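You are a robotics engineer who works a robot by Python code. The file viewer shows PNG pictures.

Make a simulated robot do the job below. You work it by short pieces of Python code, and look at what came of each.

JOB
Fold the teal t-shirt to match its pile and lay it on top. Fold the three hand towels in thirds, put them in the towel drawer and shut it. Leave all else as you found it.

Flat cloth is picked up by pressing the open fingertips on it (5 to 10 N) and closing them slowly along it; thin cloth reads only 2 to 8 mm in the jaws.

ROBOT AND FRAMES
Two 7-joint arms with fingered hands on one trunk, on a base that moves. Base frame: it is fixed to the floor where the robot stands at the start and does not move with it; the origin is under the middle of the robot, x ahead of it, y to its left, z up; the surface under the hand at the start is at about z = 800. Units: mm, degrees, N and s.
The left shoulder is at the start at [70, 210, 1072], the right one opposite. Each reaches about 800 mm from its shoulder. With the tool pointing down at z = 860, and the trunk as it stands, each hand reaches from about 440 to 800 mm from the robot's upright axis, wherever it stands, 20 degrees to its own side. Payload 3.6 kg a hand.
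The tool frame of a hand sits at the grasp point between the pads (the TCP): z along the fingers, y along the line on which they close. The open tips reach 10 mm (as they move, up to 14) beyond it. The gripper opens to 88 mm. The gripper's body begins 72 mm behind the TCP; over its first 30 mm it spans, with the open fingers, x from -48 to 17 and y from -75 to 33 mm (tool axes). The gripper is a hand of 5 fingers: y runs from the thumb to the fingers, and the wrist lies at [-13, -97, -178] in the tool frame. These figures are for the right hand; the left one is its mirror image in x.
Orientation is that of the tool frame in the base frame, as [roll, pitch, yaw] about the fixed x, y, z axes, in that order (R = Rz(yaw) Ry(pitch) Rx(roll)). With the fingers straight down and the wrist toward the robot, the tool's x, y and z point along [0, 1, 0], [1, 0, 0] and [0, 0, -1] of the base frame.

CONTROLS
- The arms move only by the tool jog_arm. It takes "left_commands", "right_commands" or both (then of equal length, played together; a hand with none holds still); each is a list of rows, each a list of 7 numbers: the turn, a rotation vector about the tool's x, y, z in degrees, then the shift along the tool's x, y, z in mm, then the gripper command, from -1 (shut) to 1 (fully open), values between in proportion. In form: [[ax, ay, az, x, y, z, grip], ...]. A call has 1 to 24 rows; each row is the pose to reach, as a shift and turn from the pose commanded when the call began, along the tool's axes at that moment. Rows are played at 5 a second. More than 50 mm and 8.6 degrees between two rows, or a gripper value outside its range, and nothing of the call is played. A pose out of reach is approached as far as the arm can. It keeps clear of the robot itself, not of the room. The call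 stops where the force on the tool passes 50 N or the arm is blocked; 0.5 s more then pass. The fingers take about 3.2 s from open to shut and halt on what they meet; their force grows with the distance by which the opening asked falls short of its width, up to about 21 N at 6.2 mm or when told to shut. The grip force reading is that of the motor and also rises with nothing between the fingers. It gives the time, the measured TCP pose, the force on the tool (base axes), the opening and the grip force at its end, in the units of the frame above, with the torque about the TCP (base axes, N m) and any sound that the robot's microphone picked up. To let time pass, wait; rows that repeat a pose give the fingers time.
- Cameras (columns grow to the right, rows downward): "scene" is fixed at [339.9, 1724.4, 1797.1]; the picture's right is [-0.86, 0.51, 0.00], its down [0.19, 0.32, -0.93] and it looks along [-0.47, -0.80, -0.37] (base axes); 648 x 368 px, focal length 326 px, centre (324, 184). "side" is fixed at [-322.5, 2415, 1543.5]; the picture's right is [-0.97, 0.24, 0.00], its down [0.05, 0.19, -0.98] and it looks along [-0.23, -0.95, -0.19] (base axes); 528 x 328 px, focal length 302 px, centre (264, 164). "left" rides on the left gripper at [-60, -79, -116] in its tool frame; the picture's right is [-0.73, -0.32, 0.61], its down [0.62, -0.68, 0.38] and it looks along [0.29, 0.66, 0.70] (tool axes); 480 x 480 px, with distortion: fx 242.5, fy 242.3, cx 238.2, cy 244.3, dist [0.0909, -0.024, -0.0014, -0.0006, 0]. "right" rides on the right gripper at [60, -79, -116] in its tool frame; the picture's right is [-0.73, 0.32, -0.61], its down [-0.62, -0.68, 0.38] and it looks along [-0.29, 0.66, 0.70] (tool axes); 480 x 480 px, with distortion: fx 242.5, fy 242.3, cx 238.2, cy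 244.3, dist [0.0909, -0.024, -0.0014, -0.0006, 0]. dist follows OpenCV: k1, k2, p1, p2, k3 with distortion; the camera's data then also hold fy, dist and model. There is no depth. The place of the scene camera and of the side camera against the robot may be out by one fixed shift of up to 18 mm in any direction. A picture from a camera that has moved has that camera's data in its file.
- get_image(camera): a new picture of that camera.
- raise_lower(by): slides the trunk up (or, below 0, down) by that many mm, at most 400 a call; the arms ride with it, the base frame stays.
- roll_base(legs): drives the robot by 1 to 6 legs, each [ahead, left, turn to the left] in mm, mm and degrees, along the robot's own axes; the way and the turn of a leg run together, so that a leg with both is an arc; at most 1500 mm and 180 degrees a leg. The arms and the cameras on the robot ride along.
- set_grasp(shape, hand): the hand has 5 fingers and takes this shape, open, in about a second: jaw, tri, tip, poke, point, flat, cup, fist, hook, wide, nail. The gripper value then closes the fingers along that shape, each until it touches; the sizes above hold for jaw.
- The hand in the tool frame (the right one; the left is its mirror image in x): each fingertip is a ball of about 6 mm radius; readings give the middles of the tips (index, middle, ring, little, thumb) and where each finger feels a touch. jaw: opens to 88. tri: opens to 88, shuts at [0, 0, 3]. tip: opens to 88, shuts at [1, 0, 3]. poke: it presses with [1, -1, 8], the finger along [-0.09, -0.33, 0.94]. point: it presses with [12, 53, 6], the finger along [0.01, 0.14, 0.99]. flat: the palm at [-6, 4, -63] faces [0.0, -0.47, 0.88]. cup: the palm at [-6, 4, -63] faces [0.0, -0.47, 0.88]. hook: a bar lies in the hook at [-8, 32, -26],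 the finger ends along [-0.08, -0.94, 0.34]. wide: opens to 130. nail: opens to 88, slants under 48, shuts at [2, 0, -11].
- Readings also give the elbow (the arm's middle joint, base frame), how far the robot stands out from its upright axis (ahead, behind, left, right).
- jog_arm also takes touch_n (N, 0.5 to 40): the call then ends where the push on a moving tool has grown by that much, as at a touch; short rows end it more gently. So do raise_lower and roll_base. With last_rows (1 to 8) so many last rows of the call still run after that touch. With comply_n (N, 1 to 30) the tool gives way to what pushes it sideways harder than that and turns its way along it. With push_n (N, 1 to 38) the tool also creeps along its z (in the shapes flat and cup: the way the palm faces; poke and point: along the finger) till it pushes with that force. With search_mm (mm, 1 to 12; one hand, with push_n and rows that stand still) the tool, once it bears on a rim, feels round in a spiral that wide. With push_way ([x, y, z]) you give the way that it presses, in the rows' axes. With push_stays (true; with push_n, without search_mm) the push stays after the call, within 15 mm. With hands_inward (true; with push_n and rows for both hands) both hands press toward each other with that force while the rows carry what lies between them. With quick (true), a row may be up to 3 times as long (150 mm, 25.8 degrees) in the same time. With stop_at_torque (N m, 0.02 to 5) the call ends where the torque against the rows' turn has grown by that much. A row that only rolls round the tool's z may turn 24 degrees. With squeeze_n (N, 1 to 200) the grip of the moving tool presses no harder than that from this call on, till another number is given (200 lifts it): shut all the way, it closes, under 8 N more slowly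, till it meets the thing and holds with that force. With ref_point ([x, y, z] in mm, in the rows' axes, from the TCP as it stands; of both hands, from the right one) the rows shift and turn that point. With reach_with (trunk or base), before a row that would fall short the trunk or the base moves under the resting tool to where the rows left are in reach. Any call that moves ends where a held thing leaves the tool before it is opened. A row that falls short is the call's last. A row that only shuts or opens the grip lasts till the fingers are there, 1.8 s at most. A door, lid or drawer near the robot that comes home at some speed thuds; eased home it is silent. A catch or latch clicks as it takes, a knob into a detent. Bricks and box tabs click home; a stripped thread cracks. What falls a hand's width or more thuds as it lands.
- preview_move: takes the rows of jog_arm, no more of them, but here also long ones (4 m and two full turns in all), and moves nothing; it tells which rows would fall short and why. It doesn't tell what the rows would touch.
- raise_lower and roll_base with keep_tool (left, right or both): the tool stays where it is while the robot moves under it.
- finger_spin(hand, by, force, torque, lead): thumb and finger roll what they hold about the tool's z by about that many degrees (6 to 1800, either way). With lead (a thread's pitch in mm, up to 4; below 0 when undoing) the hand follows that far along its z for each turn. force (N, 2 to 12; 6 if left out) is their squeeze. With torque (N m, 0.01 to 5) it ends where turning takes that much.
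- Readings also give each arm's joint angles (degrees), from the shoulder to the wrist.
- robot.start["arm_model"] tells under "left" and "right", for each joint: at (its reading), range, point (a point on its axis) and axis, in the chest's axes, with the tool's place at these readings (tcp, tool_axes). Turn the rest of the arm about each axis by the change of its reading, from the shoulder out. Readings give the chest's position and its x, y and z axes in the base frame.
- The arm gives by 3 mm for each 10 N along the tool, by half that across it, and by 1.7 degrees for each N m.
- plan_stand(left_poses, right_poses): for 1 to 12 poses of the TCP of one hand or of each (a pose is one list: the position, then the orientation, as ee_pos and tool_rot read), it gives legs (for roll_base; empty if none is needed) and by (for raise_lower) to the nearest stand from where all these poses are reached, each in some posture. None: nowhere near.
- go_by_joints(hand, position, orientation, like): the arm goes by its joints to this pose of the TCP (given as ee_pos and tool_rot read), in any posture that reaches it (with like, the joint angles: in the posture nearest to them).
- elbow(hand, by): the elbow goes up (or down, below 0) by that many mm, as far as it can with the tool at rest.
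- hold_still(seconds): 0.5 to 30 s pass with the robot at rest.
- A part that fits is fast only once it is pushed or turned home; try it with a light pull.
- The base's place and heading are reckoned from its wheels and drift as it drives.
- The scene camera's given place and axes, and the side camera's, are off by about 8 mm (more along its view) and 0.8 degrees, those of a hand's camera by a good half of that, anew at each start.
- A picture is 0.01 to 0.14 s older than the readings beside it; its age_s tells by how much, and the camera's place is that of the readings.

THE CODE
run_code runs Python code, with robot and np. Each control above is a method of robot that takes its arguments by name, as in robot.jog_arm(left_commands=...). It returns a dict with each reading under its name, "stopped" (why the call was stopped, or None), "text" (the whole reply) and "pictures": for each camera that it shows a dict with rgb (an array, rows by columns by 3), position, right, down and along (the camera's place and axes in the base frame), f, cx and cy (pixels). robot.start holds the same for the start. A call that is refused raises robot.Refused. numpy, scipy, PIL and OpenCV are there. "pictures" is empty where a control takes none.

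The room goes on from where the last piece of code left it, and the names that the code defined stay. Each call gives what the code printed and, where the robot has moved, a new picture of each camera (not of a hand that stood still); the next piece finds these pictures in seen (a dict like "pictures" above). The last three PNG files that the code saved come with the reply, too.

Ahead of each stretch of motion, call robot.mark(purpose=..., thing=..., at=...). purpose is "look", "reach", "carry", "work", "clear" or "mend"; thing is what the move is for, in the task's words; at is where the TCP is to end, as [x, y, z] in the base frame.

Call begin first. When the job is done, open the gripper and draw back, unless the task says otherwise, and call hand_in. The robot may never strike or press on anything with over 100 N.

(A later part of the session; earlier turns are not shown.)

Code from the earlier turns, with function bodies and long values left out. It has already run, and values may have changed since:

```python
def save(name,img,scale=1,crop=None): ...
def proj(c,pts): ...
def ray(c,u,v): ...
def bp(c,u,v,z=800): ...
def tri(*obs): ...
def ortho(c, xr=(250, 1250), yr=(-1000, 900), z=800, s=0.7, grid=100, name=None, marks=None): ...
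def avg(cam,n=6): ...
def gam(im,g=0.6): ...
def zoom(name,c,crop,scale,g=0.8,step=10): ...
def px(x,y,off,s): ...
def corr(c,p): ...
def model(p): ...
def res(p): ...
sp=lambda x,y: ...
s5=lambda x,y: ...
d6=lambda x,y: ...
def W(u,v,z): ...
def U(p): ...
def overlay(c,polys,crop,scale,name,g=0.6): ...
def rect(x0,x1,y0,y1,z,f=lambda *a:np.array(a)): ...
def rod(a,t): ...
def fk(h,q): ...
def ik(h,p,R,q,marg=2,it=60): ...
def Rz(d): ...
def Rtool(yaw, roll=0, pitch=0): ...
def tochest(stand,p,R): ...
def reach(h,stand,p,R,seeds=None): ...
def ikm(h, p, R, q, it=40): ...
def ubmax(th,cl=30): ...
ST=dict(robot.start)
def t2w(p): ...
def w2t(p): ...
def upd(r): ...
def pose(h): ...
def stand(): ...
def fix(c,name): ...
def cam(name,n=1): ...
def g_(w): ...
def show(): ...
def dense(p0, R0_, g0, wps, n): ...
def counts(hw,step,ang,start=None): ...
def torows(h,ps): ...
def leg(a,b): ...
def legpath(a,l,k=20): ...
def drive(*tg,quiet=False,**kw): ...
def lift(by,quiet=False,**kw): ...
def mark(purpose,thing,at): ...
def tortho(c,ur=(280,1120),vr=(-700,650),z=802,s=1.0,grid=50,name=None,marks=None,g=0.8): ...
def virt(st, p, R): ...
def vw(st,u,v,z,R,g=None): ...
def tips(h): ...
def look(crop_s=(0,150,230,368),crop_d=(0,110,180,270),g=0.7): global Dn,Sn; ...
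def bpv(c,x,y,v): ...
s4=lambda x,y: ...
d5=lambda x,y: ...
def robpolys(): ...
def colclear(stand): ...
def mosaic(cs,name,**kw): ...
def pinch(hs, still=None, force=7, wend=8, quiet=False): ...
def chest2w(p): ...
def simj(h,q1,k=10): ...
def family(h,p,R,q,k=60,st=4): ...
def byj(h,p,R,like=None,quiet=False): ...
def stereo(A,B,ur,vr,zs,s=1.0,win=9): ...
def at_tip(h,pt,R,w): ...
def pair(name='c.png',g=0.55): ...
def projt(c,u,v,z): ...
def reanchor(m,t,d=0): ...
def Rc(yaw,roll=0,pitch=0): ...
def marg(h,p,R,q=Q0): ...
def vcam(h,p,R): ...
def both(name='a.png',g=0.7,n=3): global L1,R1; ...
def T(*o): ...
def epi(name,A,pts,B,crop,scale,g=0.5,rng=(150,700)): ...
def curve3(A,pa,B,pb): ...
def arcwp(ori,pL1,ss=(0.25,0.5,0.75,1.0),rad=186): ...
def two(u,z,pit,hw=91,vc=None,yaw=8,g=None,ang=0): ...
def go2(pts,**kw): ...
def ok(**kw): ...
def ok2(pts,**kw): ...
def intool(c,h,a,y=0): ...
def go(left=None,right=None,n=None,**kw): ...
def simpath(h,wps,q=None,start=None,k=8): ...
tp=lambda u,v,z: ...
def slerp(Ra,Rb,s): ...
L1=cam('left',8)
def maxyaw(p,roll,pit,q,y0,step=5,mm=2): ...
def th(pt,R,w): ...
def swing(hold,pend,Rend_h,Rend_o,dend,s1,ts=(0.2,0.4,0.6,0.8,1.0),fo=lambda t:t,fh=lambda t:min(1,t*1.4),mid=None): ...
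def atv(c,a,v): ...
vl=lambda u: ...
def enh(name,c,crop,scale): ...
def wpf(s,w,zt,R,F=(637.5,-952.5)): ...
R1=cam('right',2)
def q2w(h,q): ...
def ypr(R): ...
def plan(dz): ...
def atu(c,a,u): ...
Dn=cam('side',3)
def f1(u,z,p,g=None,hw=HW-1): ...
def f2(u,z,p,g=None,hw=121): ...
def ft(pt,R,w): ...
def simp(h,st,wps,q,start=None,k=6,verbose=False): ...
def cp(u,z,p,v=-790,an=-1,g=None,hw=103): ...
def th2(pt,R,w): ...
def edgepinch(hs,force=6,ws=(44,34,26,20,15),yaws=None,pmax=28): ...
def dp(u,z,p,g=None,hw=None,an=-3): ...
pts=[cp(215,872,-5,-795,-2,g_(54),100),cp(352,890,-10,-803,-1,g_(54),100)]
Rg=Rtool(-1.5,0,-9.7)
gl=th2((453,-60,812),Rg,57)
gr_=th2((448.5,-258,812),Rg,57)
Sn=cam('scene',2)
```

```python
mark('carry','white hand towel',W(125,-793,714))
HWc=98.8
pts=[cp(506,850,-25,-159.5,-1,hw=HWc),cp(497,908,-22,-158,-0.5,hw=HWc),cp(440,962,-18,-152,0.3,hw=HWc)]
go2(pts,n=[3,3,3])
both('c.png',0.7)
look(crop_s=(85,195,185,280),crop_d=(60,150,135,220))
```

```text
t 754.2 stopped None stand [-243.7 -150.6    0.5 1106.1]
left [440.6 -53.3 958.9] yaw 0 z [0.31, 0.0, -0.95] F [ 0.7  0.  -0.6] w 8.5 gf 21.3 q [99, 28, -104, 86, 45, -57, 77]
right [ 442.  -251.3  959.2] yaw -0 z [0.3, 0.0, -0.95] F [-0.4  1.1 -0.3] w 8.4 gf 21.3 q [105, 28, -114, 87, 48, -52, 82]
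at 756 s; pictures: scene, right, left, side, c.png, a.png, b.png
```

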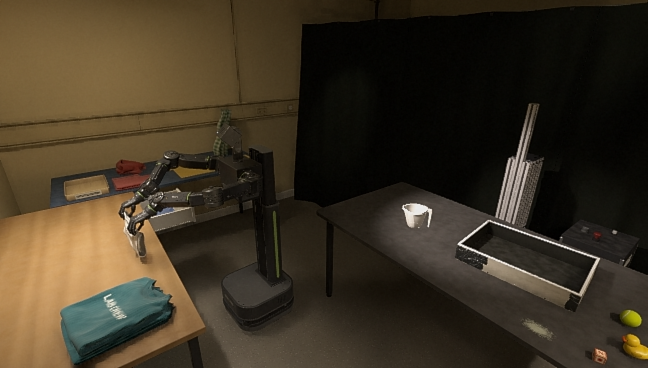

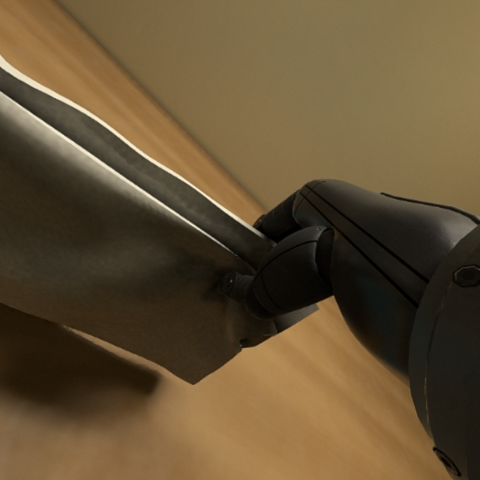

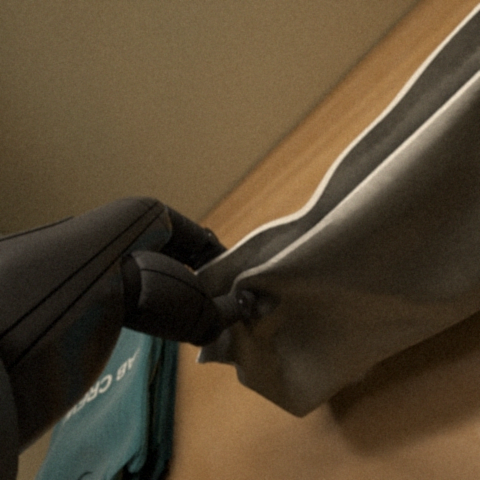

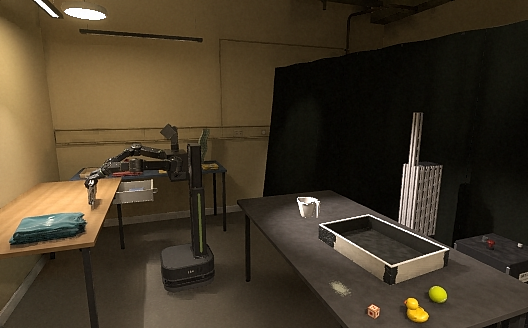

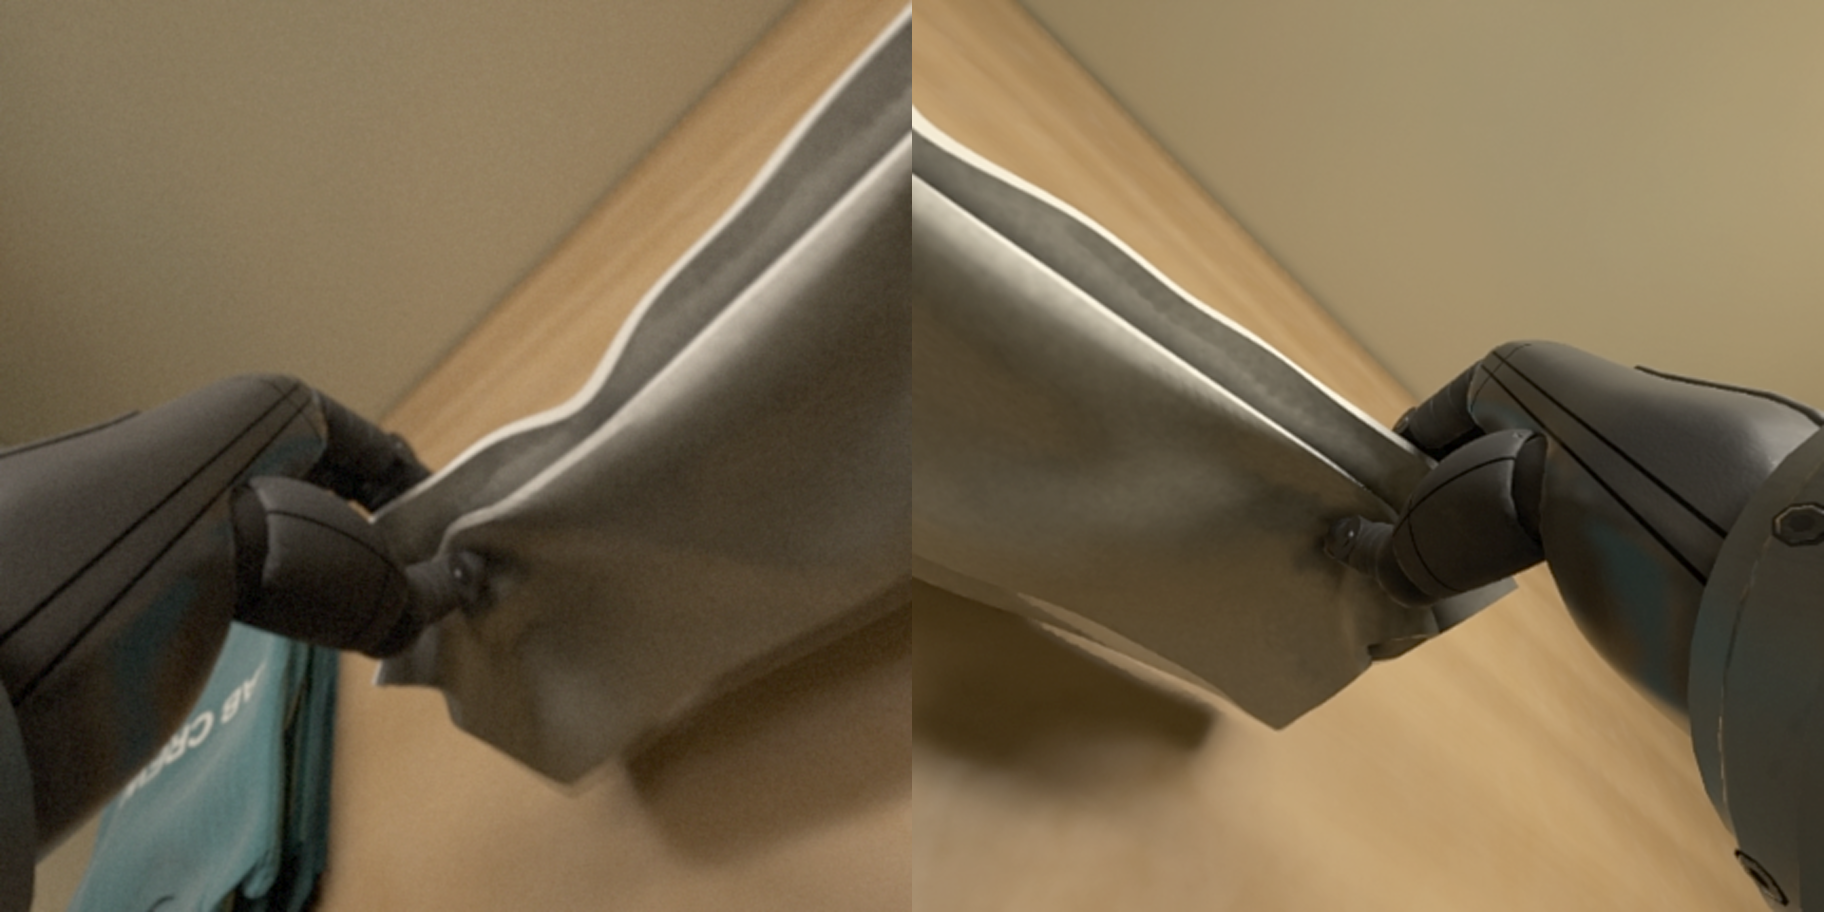

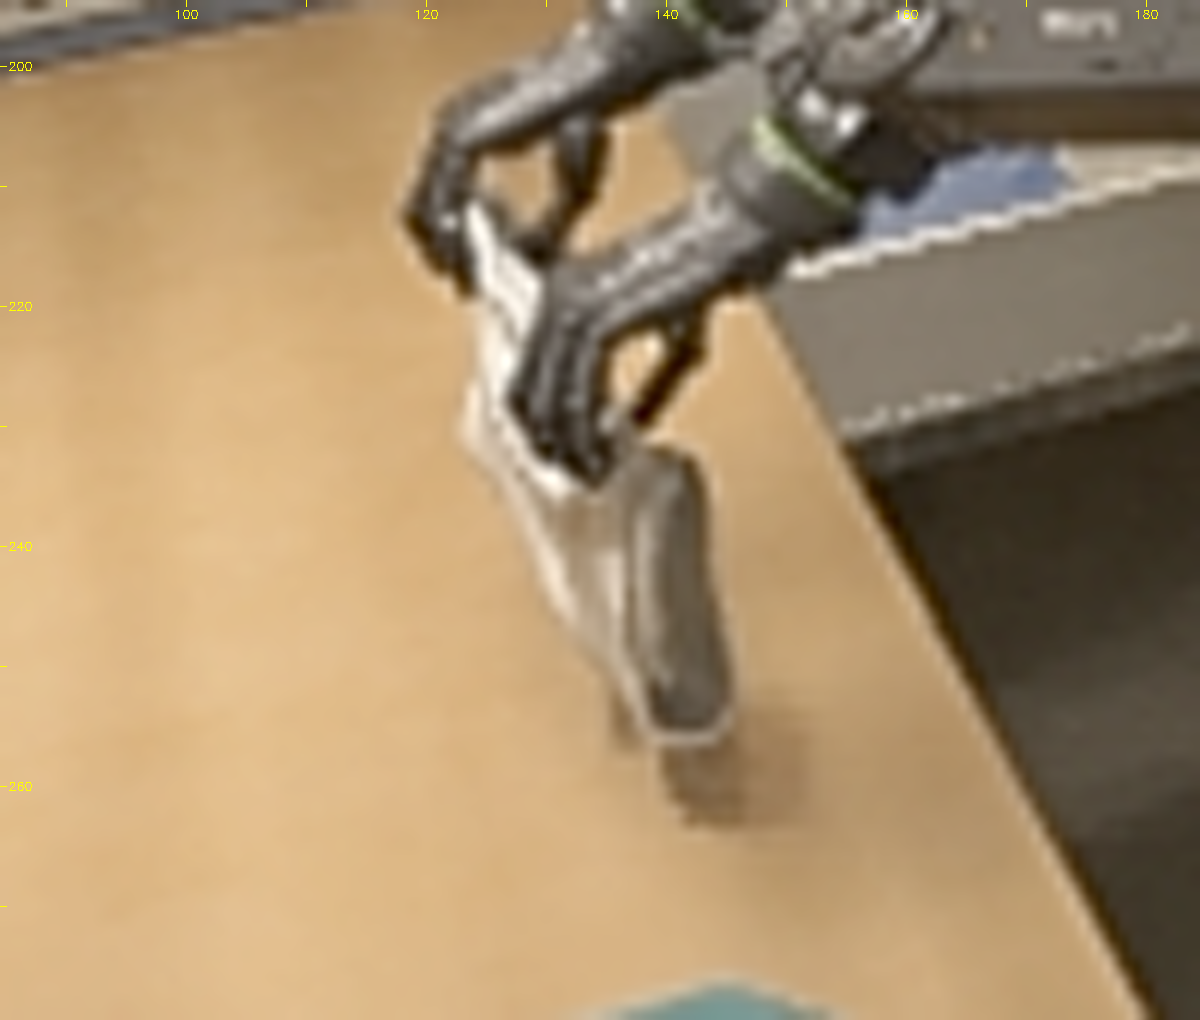

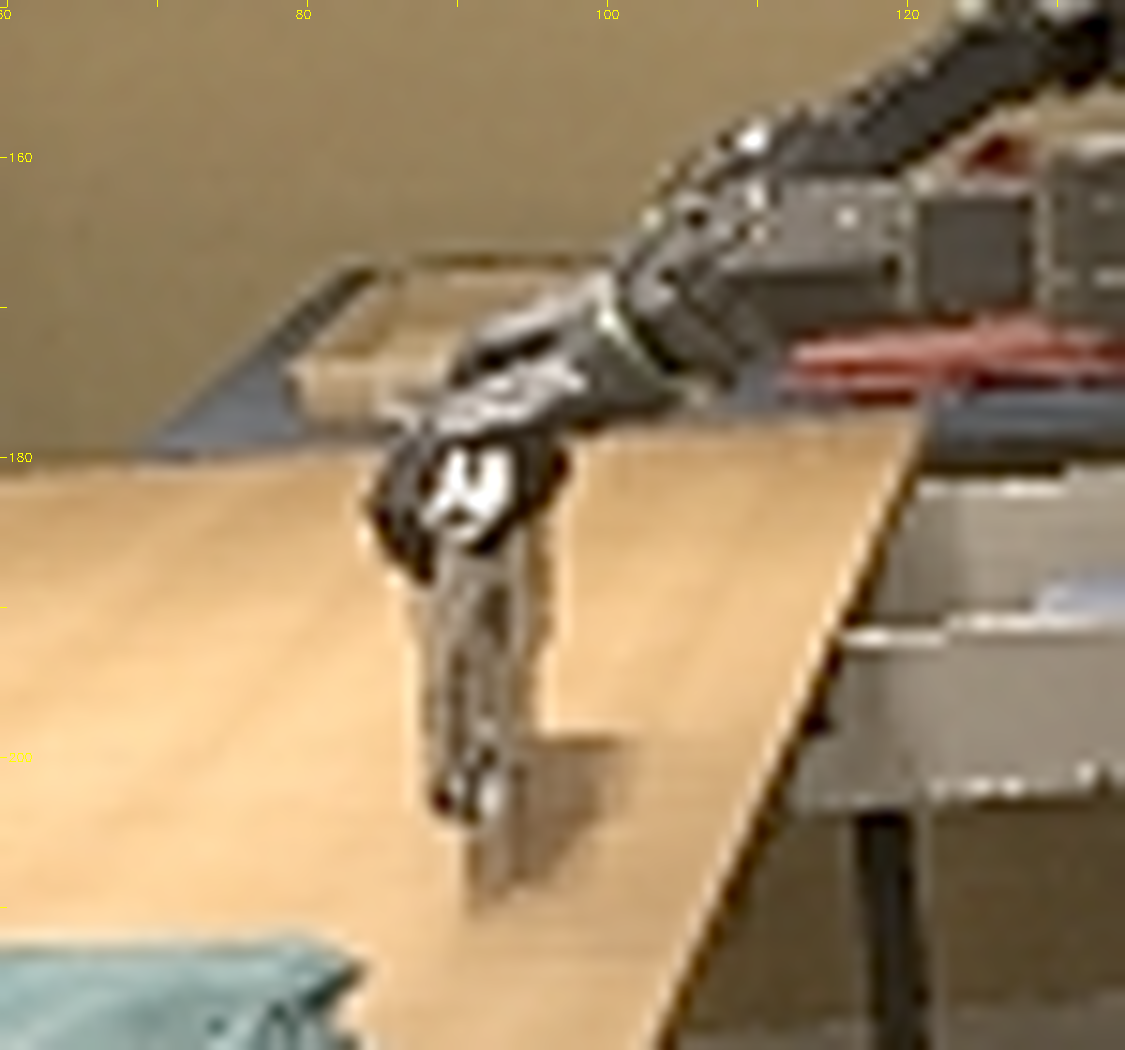

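```python
drive((-315,-785,-1.0),quiet=True);print(ST['stopped'],stand())
vd=-796
pts=[dp(252,955,-20,an=-2),dp(238,890,-21),dp(236,842,-22)]
print(ok2(pts))
go2(pts,n=[4,3,3])
both('c.png',0.55)
look(crop_s=(110,160,230,240),crop_d=(95,145,175,210))
```

```text
None [-316.9 -781.9   -1.2 1106.1]
True
t 762.0 stopped None stand [-316.9 -781.9   -1.2 1105.9]
left [ 240.6 -696.5  842.4] yaw -3 z [0.37, -0.02, -0.93] F [ 0.7 -0.8  0. ] w 7.2 gf 21.0 q [87, 37, -112, 116, 14, -72, 103]
right [ 230.9 -893.3  842.2] yaw -3 z [0.37, -0.02, -0.93] F [ 0.1  1.6 -0.3] w 8.4 gf 21.5 q [94, 35, -121, 118, 16, -73, 112]
at 763 s; pictures: scene, right, left, side, c.png, a.png, b.png
```

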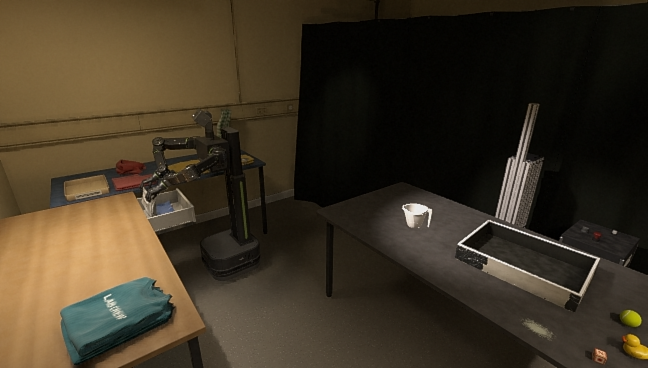

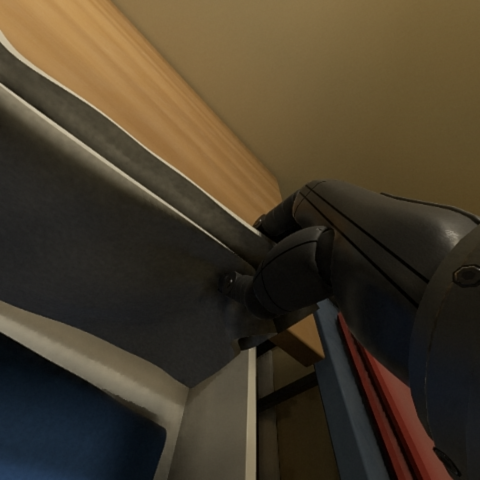

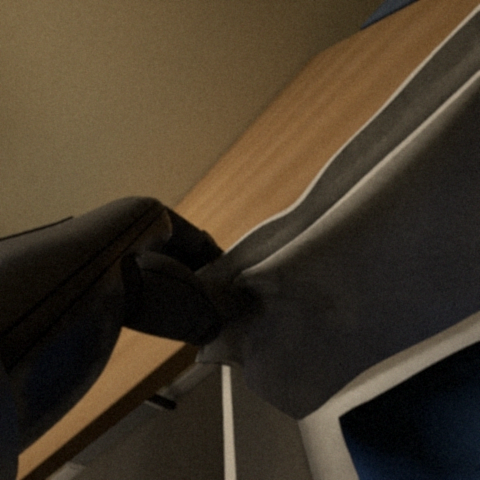

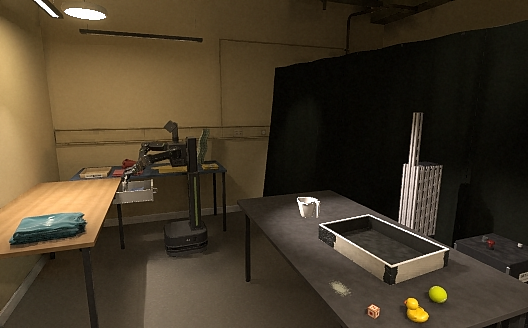

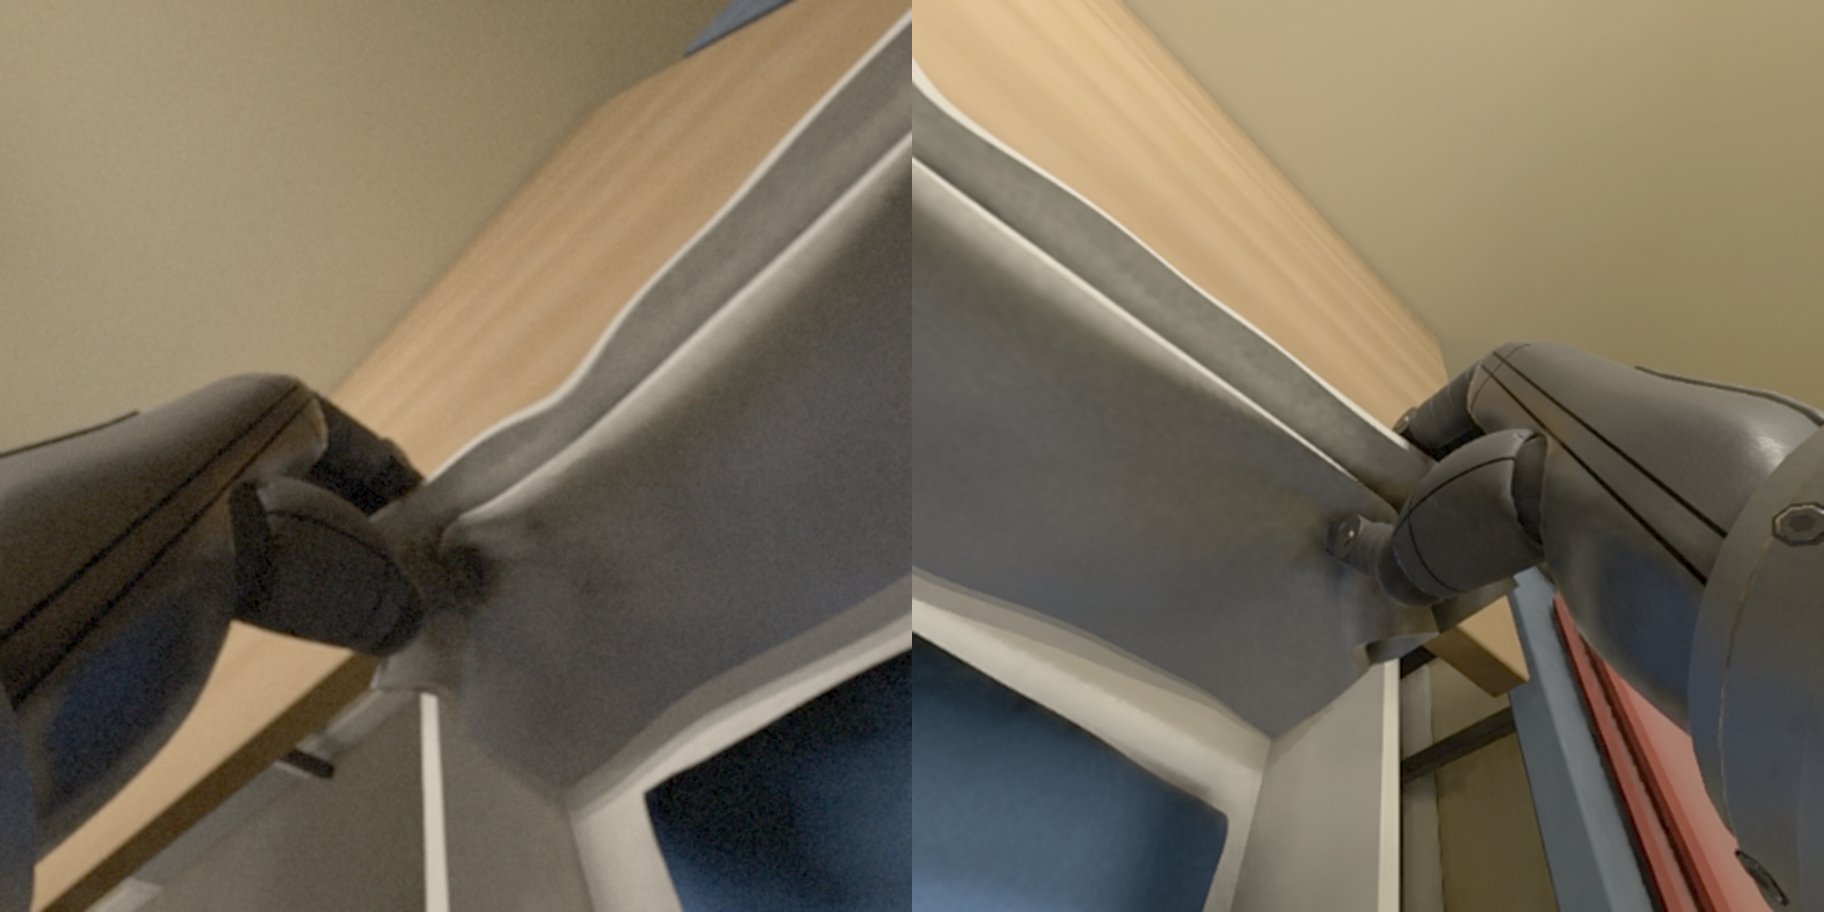

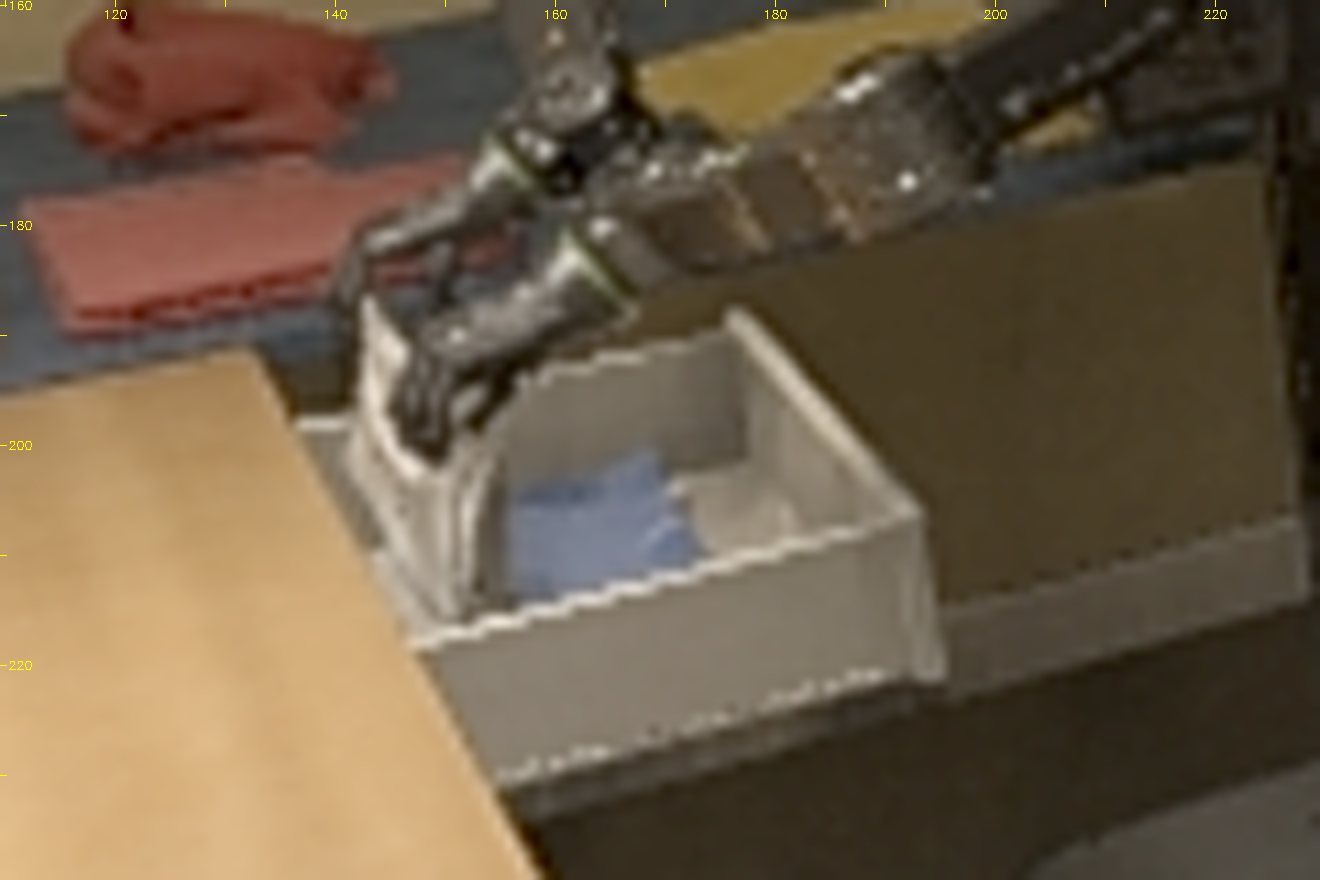

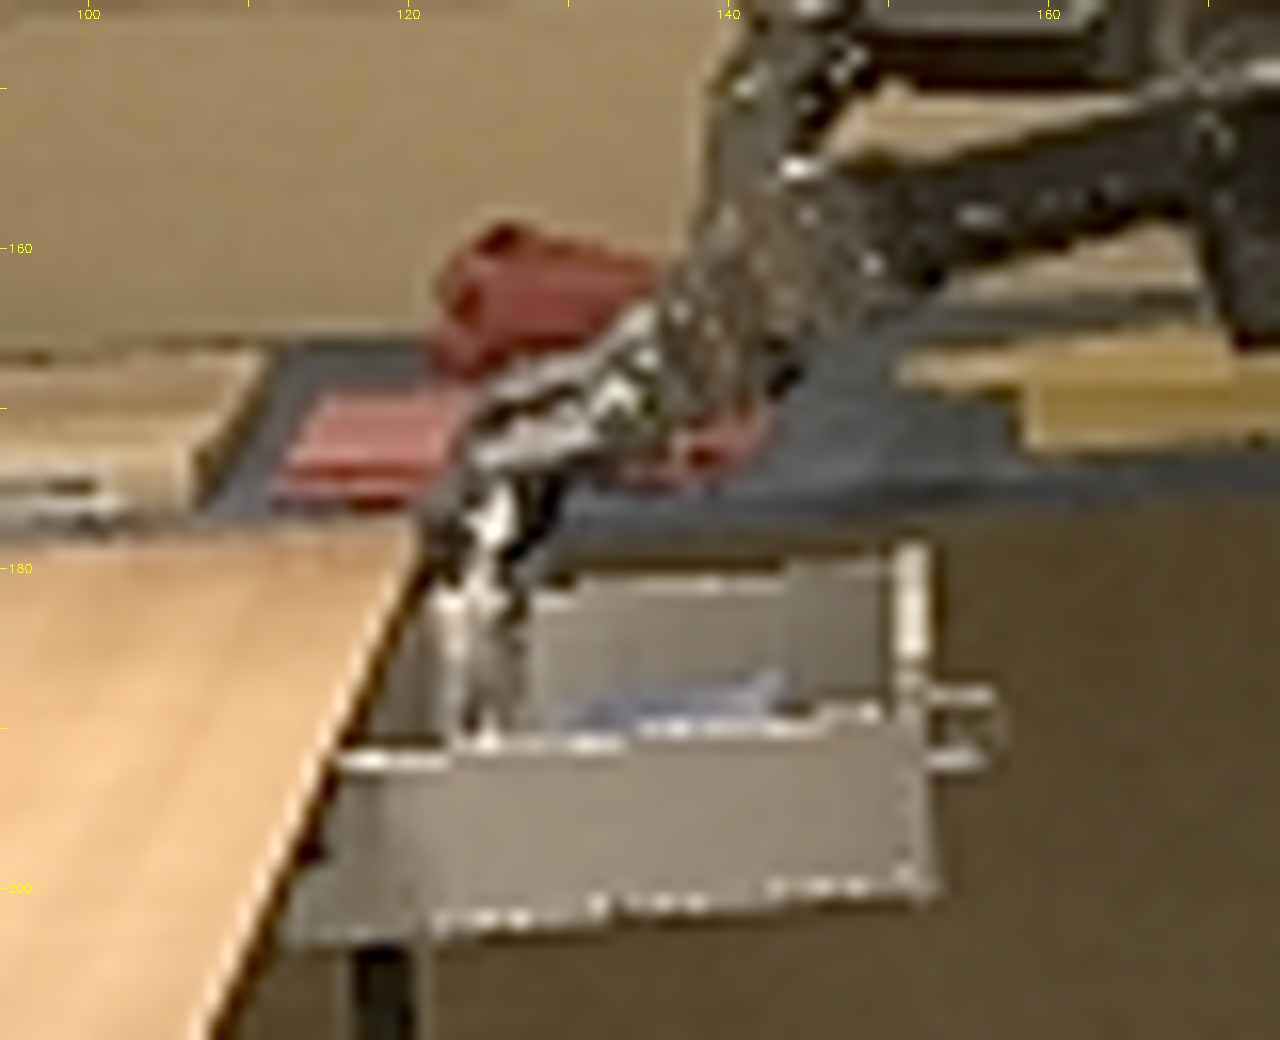

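```python
for z in(678,686):print(z,'blue far',[U(bp(L1,*p,z)).round().tolist()[:2] for p in[(339,417),(410,378),(479,342)]],[U(bp(R1,*p,z)).round().tolist()[:2] for p in[(0,333),(80,378),(166,430)]])
print('L corner',[atv(L1,(300,419),v).tolist() for v in(-640,-646,-652)],'R corner',[atv(R1,(190,388),v).tolist() for v in(-940,-946,-952)])
print('table edge',U(bp(L1,20,460,800)),U(bp(L1,180,344,800)),U(bp(R1,324,357,800)))
print('walls',[U(bp(L1,*p,756)).round().tolist()[:2] for p in[(230,366),(237,479)]],[U(bp(R1,*p,756)).round().tolist()[:2] for p in[(248,350),(246,479)]])
print('side cam stack top',[atv(Dn,p,-950).tolist() for p in[(129,188.5),(136,187.8),(142.7,186.5)]],'wall top',atv(Dn,(136,181),-990))
```

```text
678 blue far [[241.0, -661.0], [240.0, -730.0], [238.0, -785.0]] [[240.0, -808.0], [233.0, -875.0], [222.0, -965.0]]
686 blue far [[237.0, -664.0], [236.0, -731.0], [234.0, -784.0]] [[236.0, -808.0], [229.0, -873.0], [219.0, -960.0]]
L corner [[239.0, -640.0, 709.0], [233.0, -646.0, 720.0], [227.0, -652.0, 732.0]] R corner [[224.0, -940.0, 744.0], [230.0, -946.0, 734.0], [236.0, -952.0, 725.0]]
table edge [ 347.9 -241.1  800. ] [ 305.7 -582.8  800. ] [  286.9 -1067.3   800. ]
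walls [[285.0, -608.0], [205.0, -605.0]] [[278.0, -993.0], [181.0, -991.0]]
side cam stack top [[239.0, -950.0, 692.0], [171.0, -950.0, 693.0], [104.0, -950.0, 701.0]] wall top [ 168. -990.  758.]
at 763 s; pictures: none, as the robot has not moved
```

```python
vd=-803
pts=[dp(230,812,-22),dp(204,800,-18),dp(168,772,-12),dp(137,740,-7),dp(124,719,-5)]
print(ok2(pts))
go2(pts,n=[2,2,2,2,3])
both('c.png',0.6)
look(crop_s=(110,160,230,240),crop_d=(95,145,175,210))
```

```text
True
t 765.9 stopped None stand [-316.9 -781.9   -1.2 1106. ]
left [ 129.7 -700.3  718.1] yaw -3 z [0.09, -0.0, -1.0] F [ 0.1 -1.8  1.2] w 7.0 gf 21.3 q [74, 34, -118, 118, 14, -74, 108]
right [ 119.4 -897.3  718.1] yaw -3 z [0.1, -0.01, -1.0] F [0.7 1.7 0.5] w 8.2 gf 20.7 q [81, 34, -127, 121, 14, -74, 118]
at 766 s; pictures: scene, right, left, side, c.png, a.png, b.png
```

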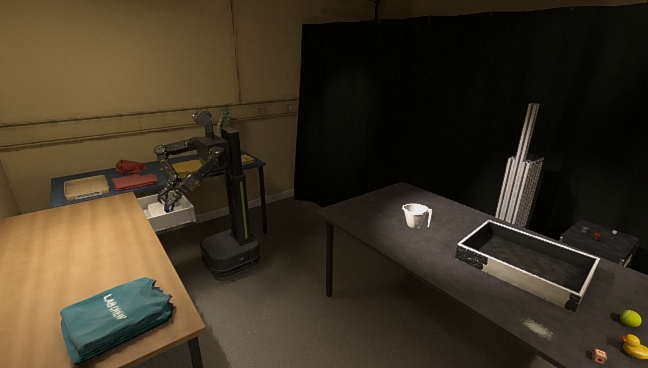

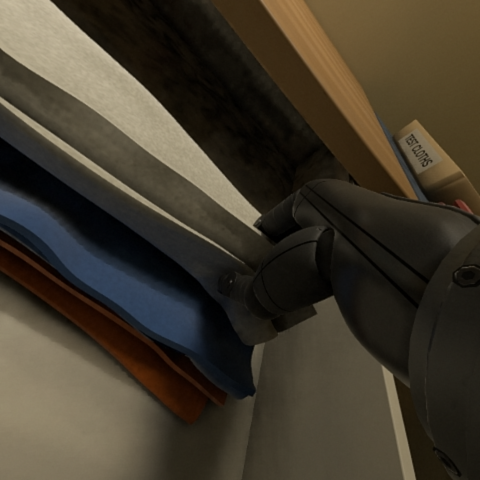

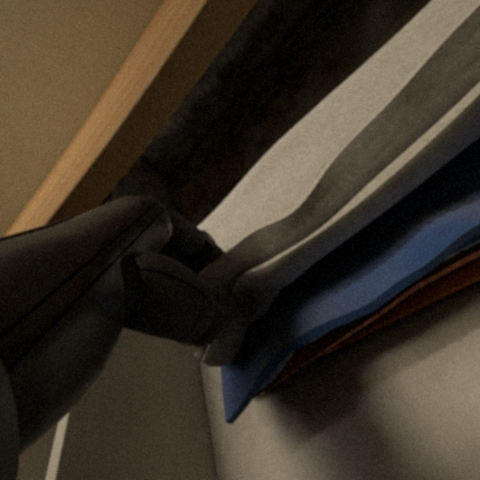

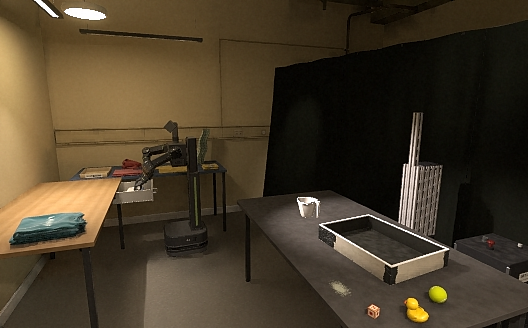

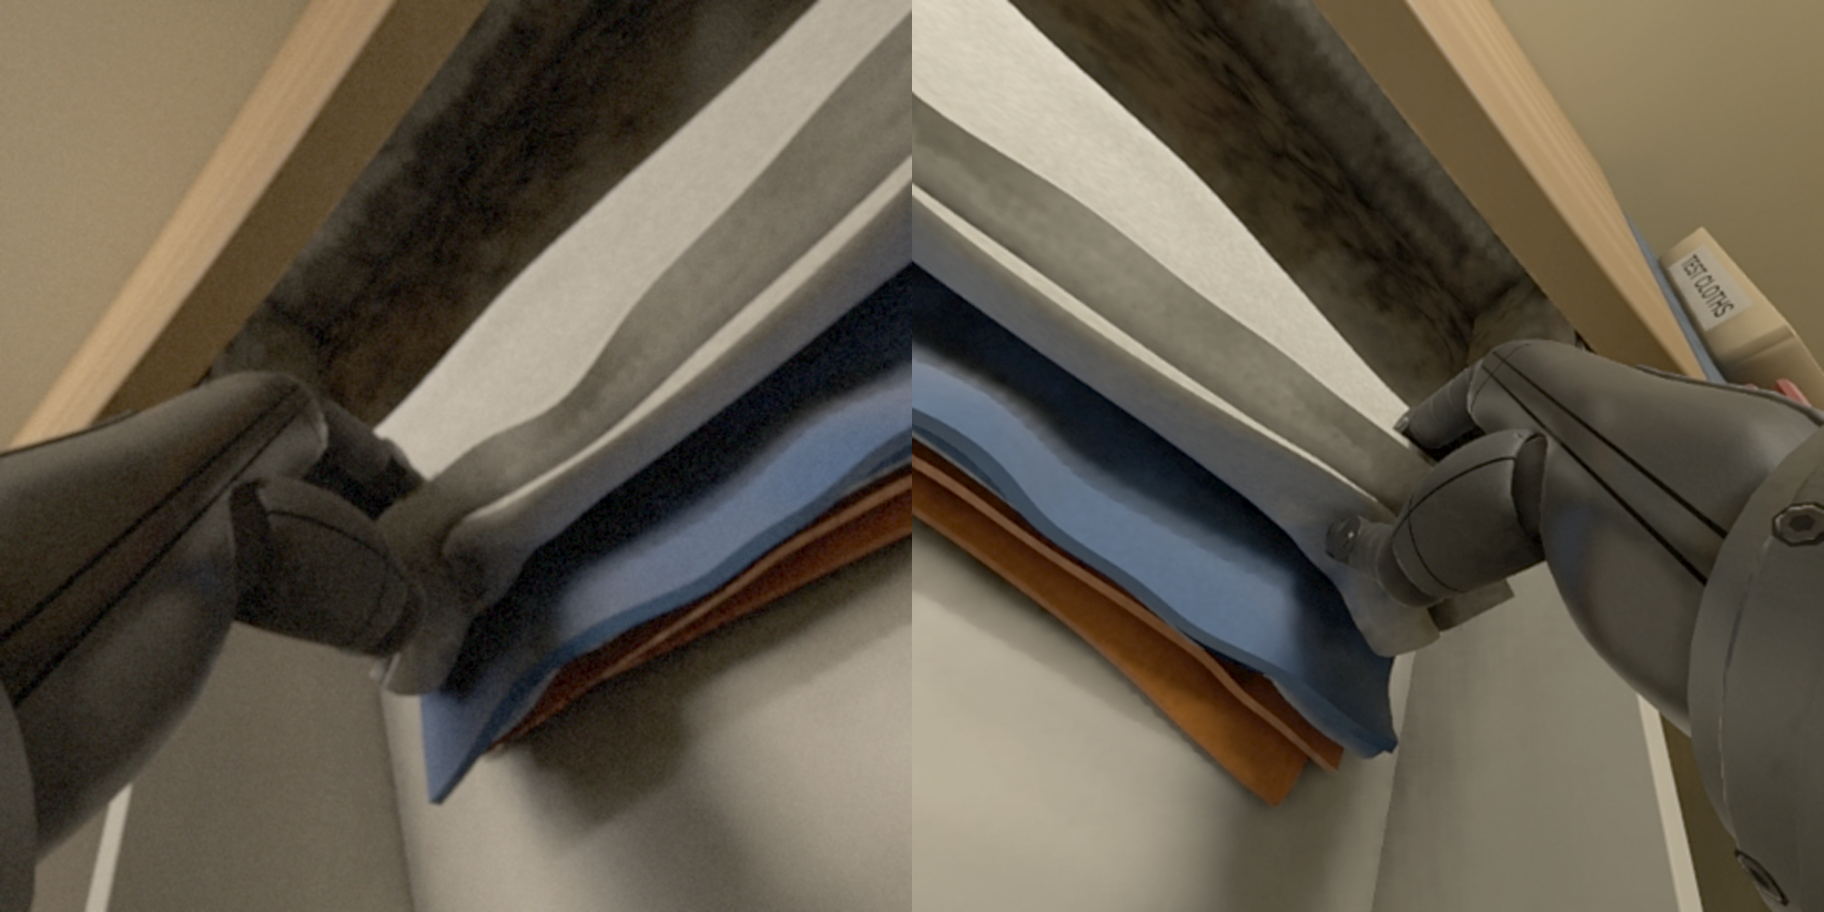

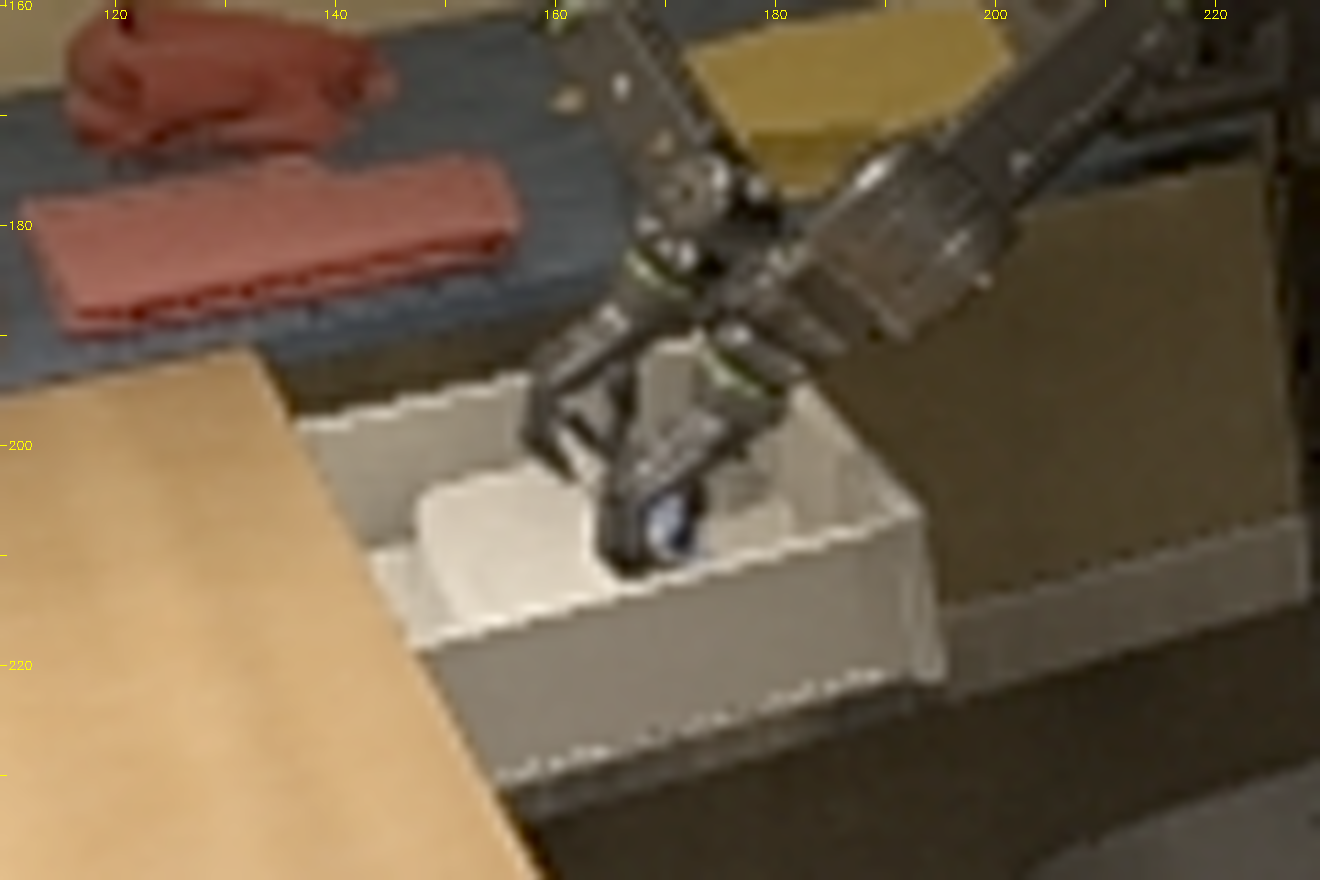

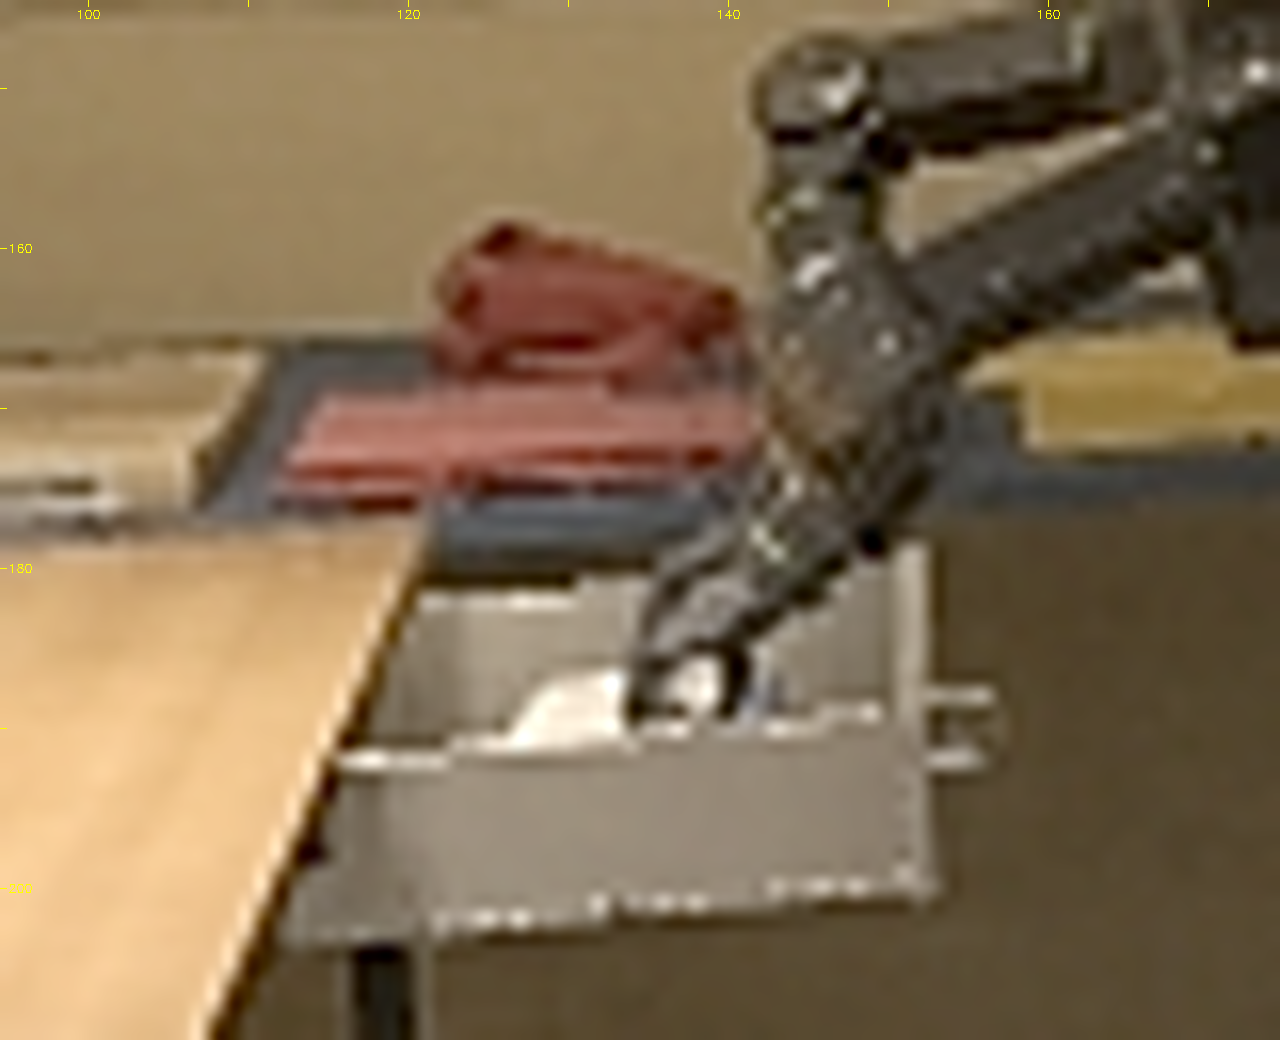

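```python
rel=[dp(116,718,-5),dp(109,721,-1,g_(32)),dp(96,723,4,g_(40)),dp(82,724,9,g_(38)),dp(81,737,10,g_(38)),dp(96,795,6,g_(44)),dp(130,835,0,g_(44))]
print(ok2(rel))
mark('clear','white hand towel',W(130,-799,835))
go2(rel,n=[1,5,2,2,1,2,2])
both('c.png',0.7)
look(crop_s=(110,160,230,240),crop_d=(95,145,175,210))
```

```text
True
t 769.7 stopped None stand [-316.9 -781.9   -1.2 1105.7]
left [ 135.3 -700.1  835.2] yaw -3 z [0.0, -0.0, -1.0] F [-0.  -0.1 -0.2] w 42.4 gf 0.1 q [98, 36, -119, 128, 41, -72, 105]
right [ 125.3 -898.6  835. ] yaw -3 z [-0.01, 0.0, -1.0] F [-0.2 -0.6 -0.1] w 43.0 gf 0.0 q [100, 40, -120, 131, 41, -73, 106]
at 770 s; pictures: scene, right, left, side, c.png, a.png, b.png
```

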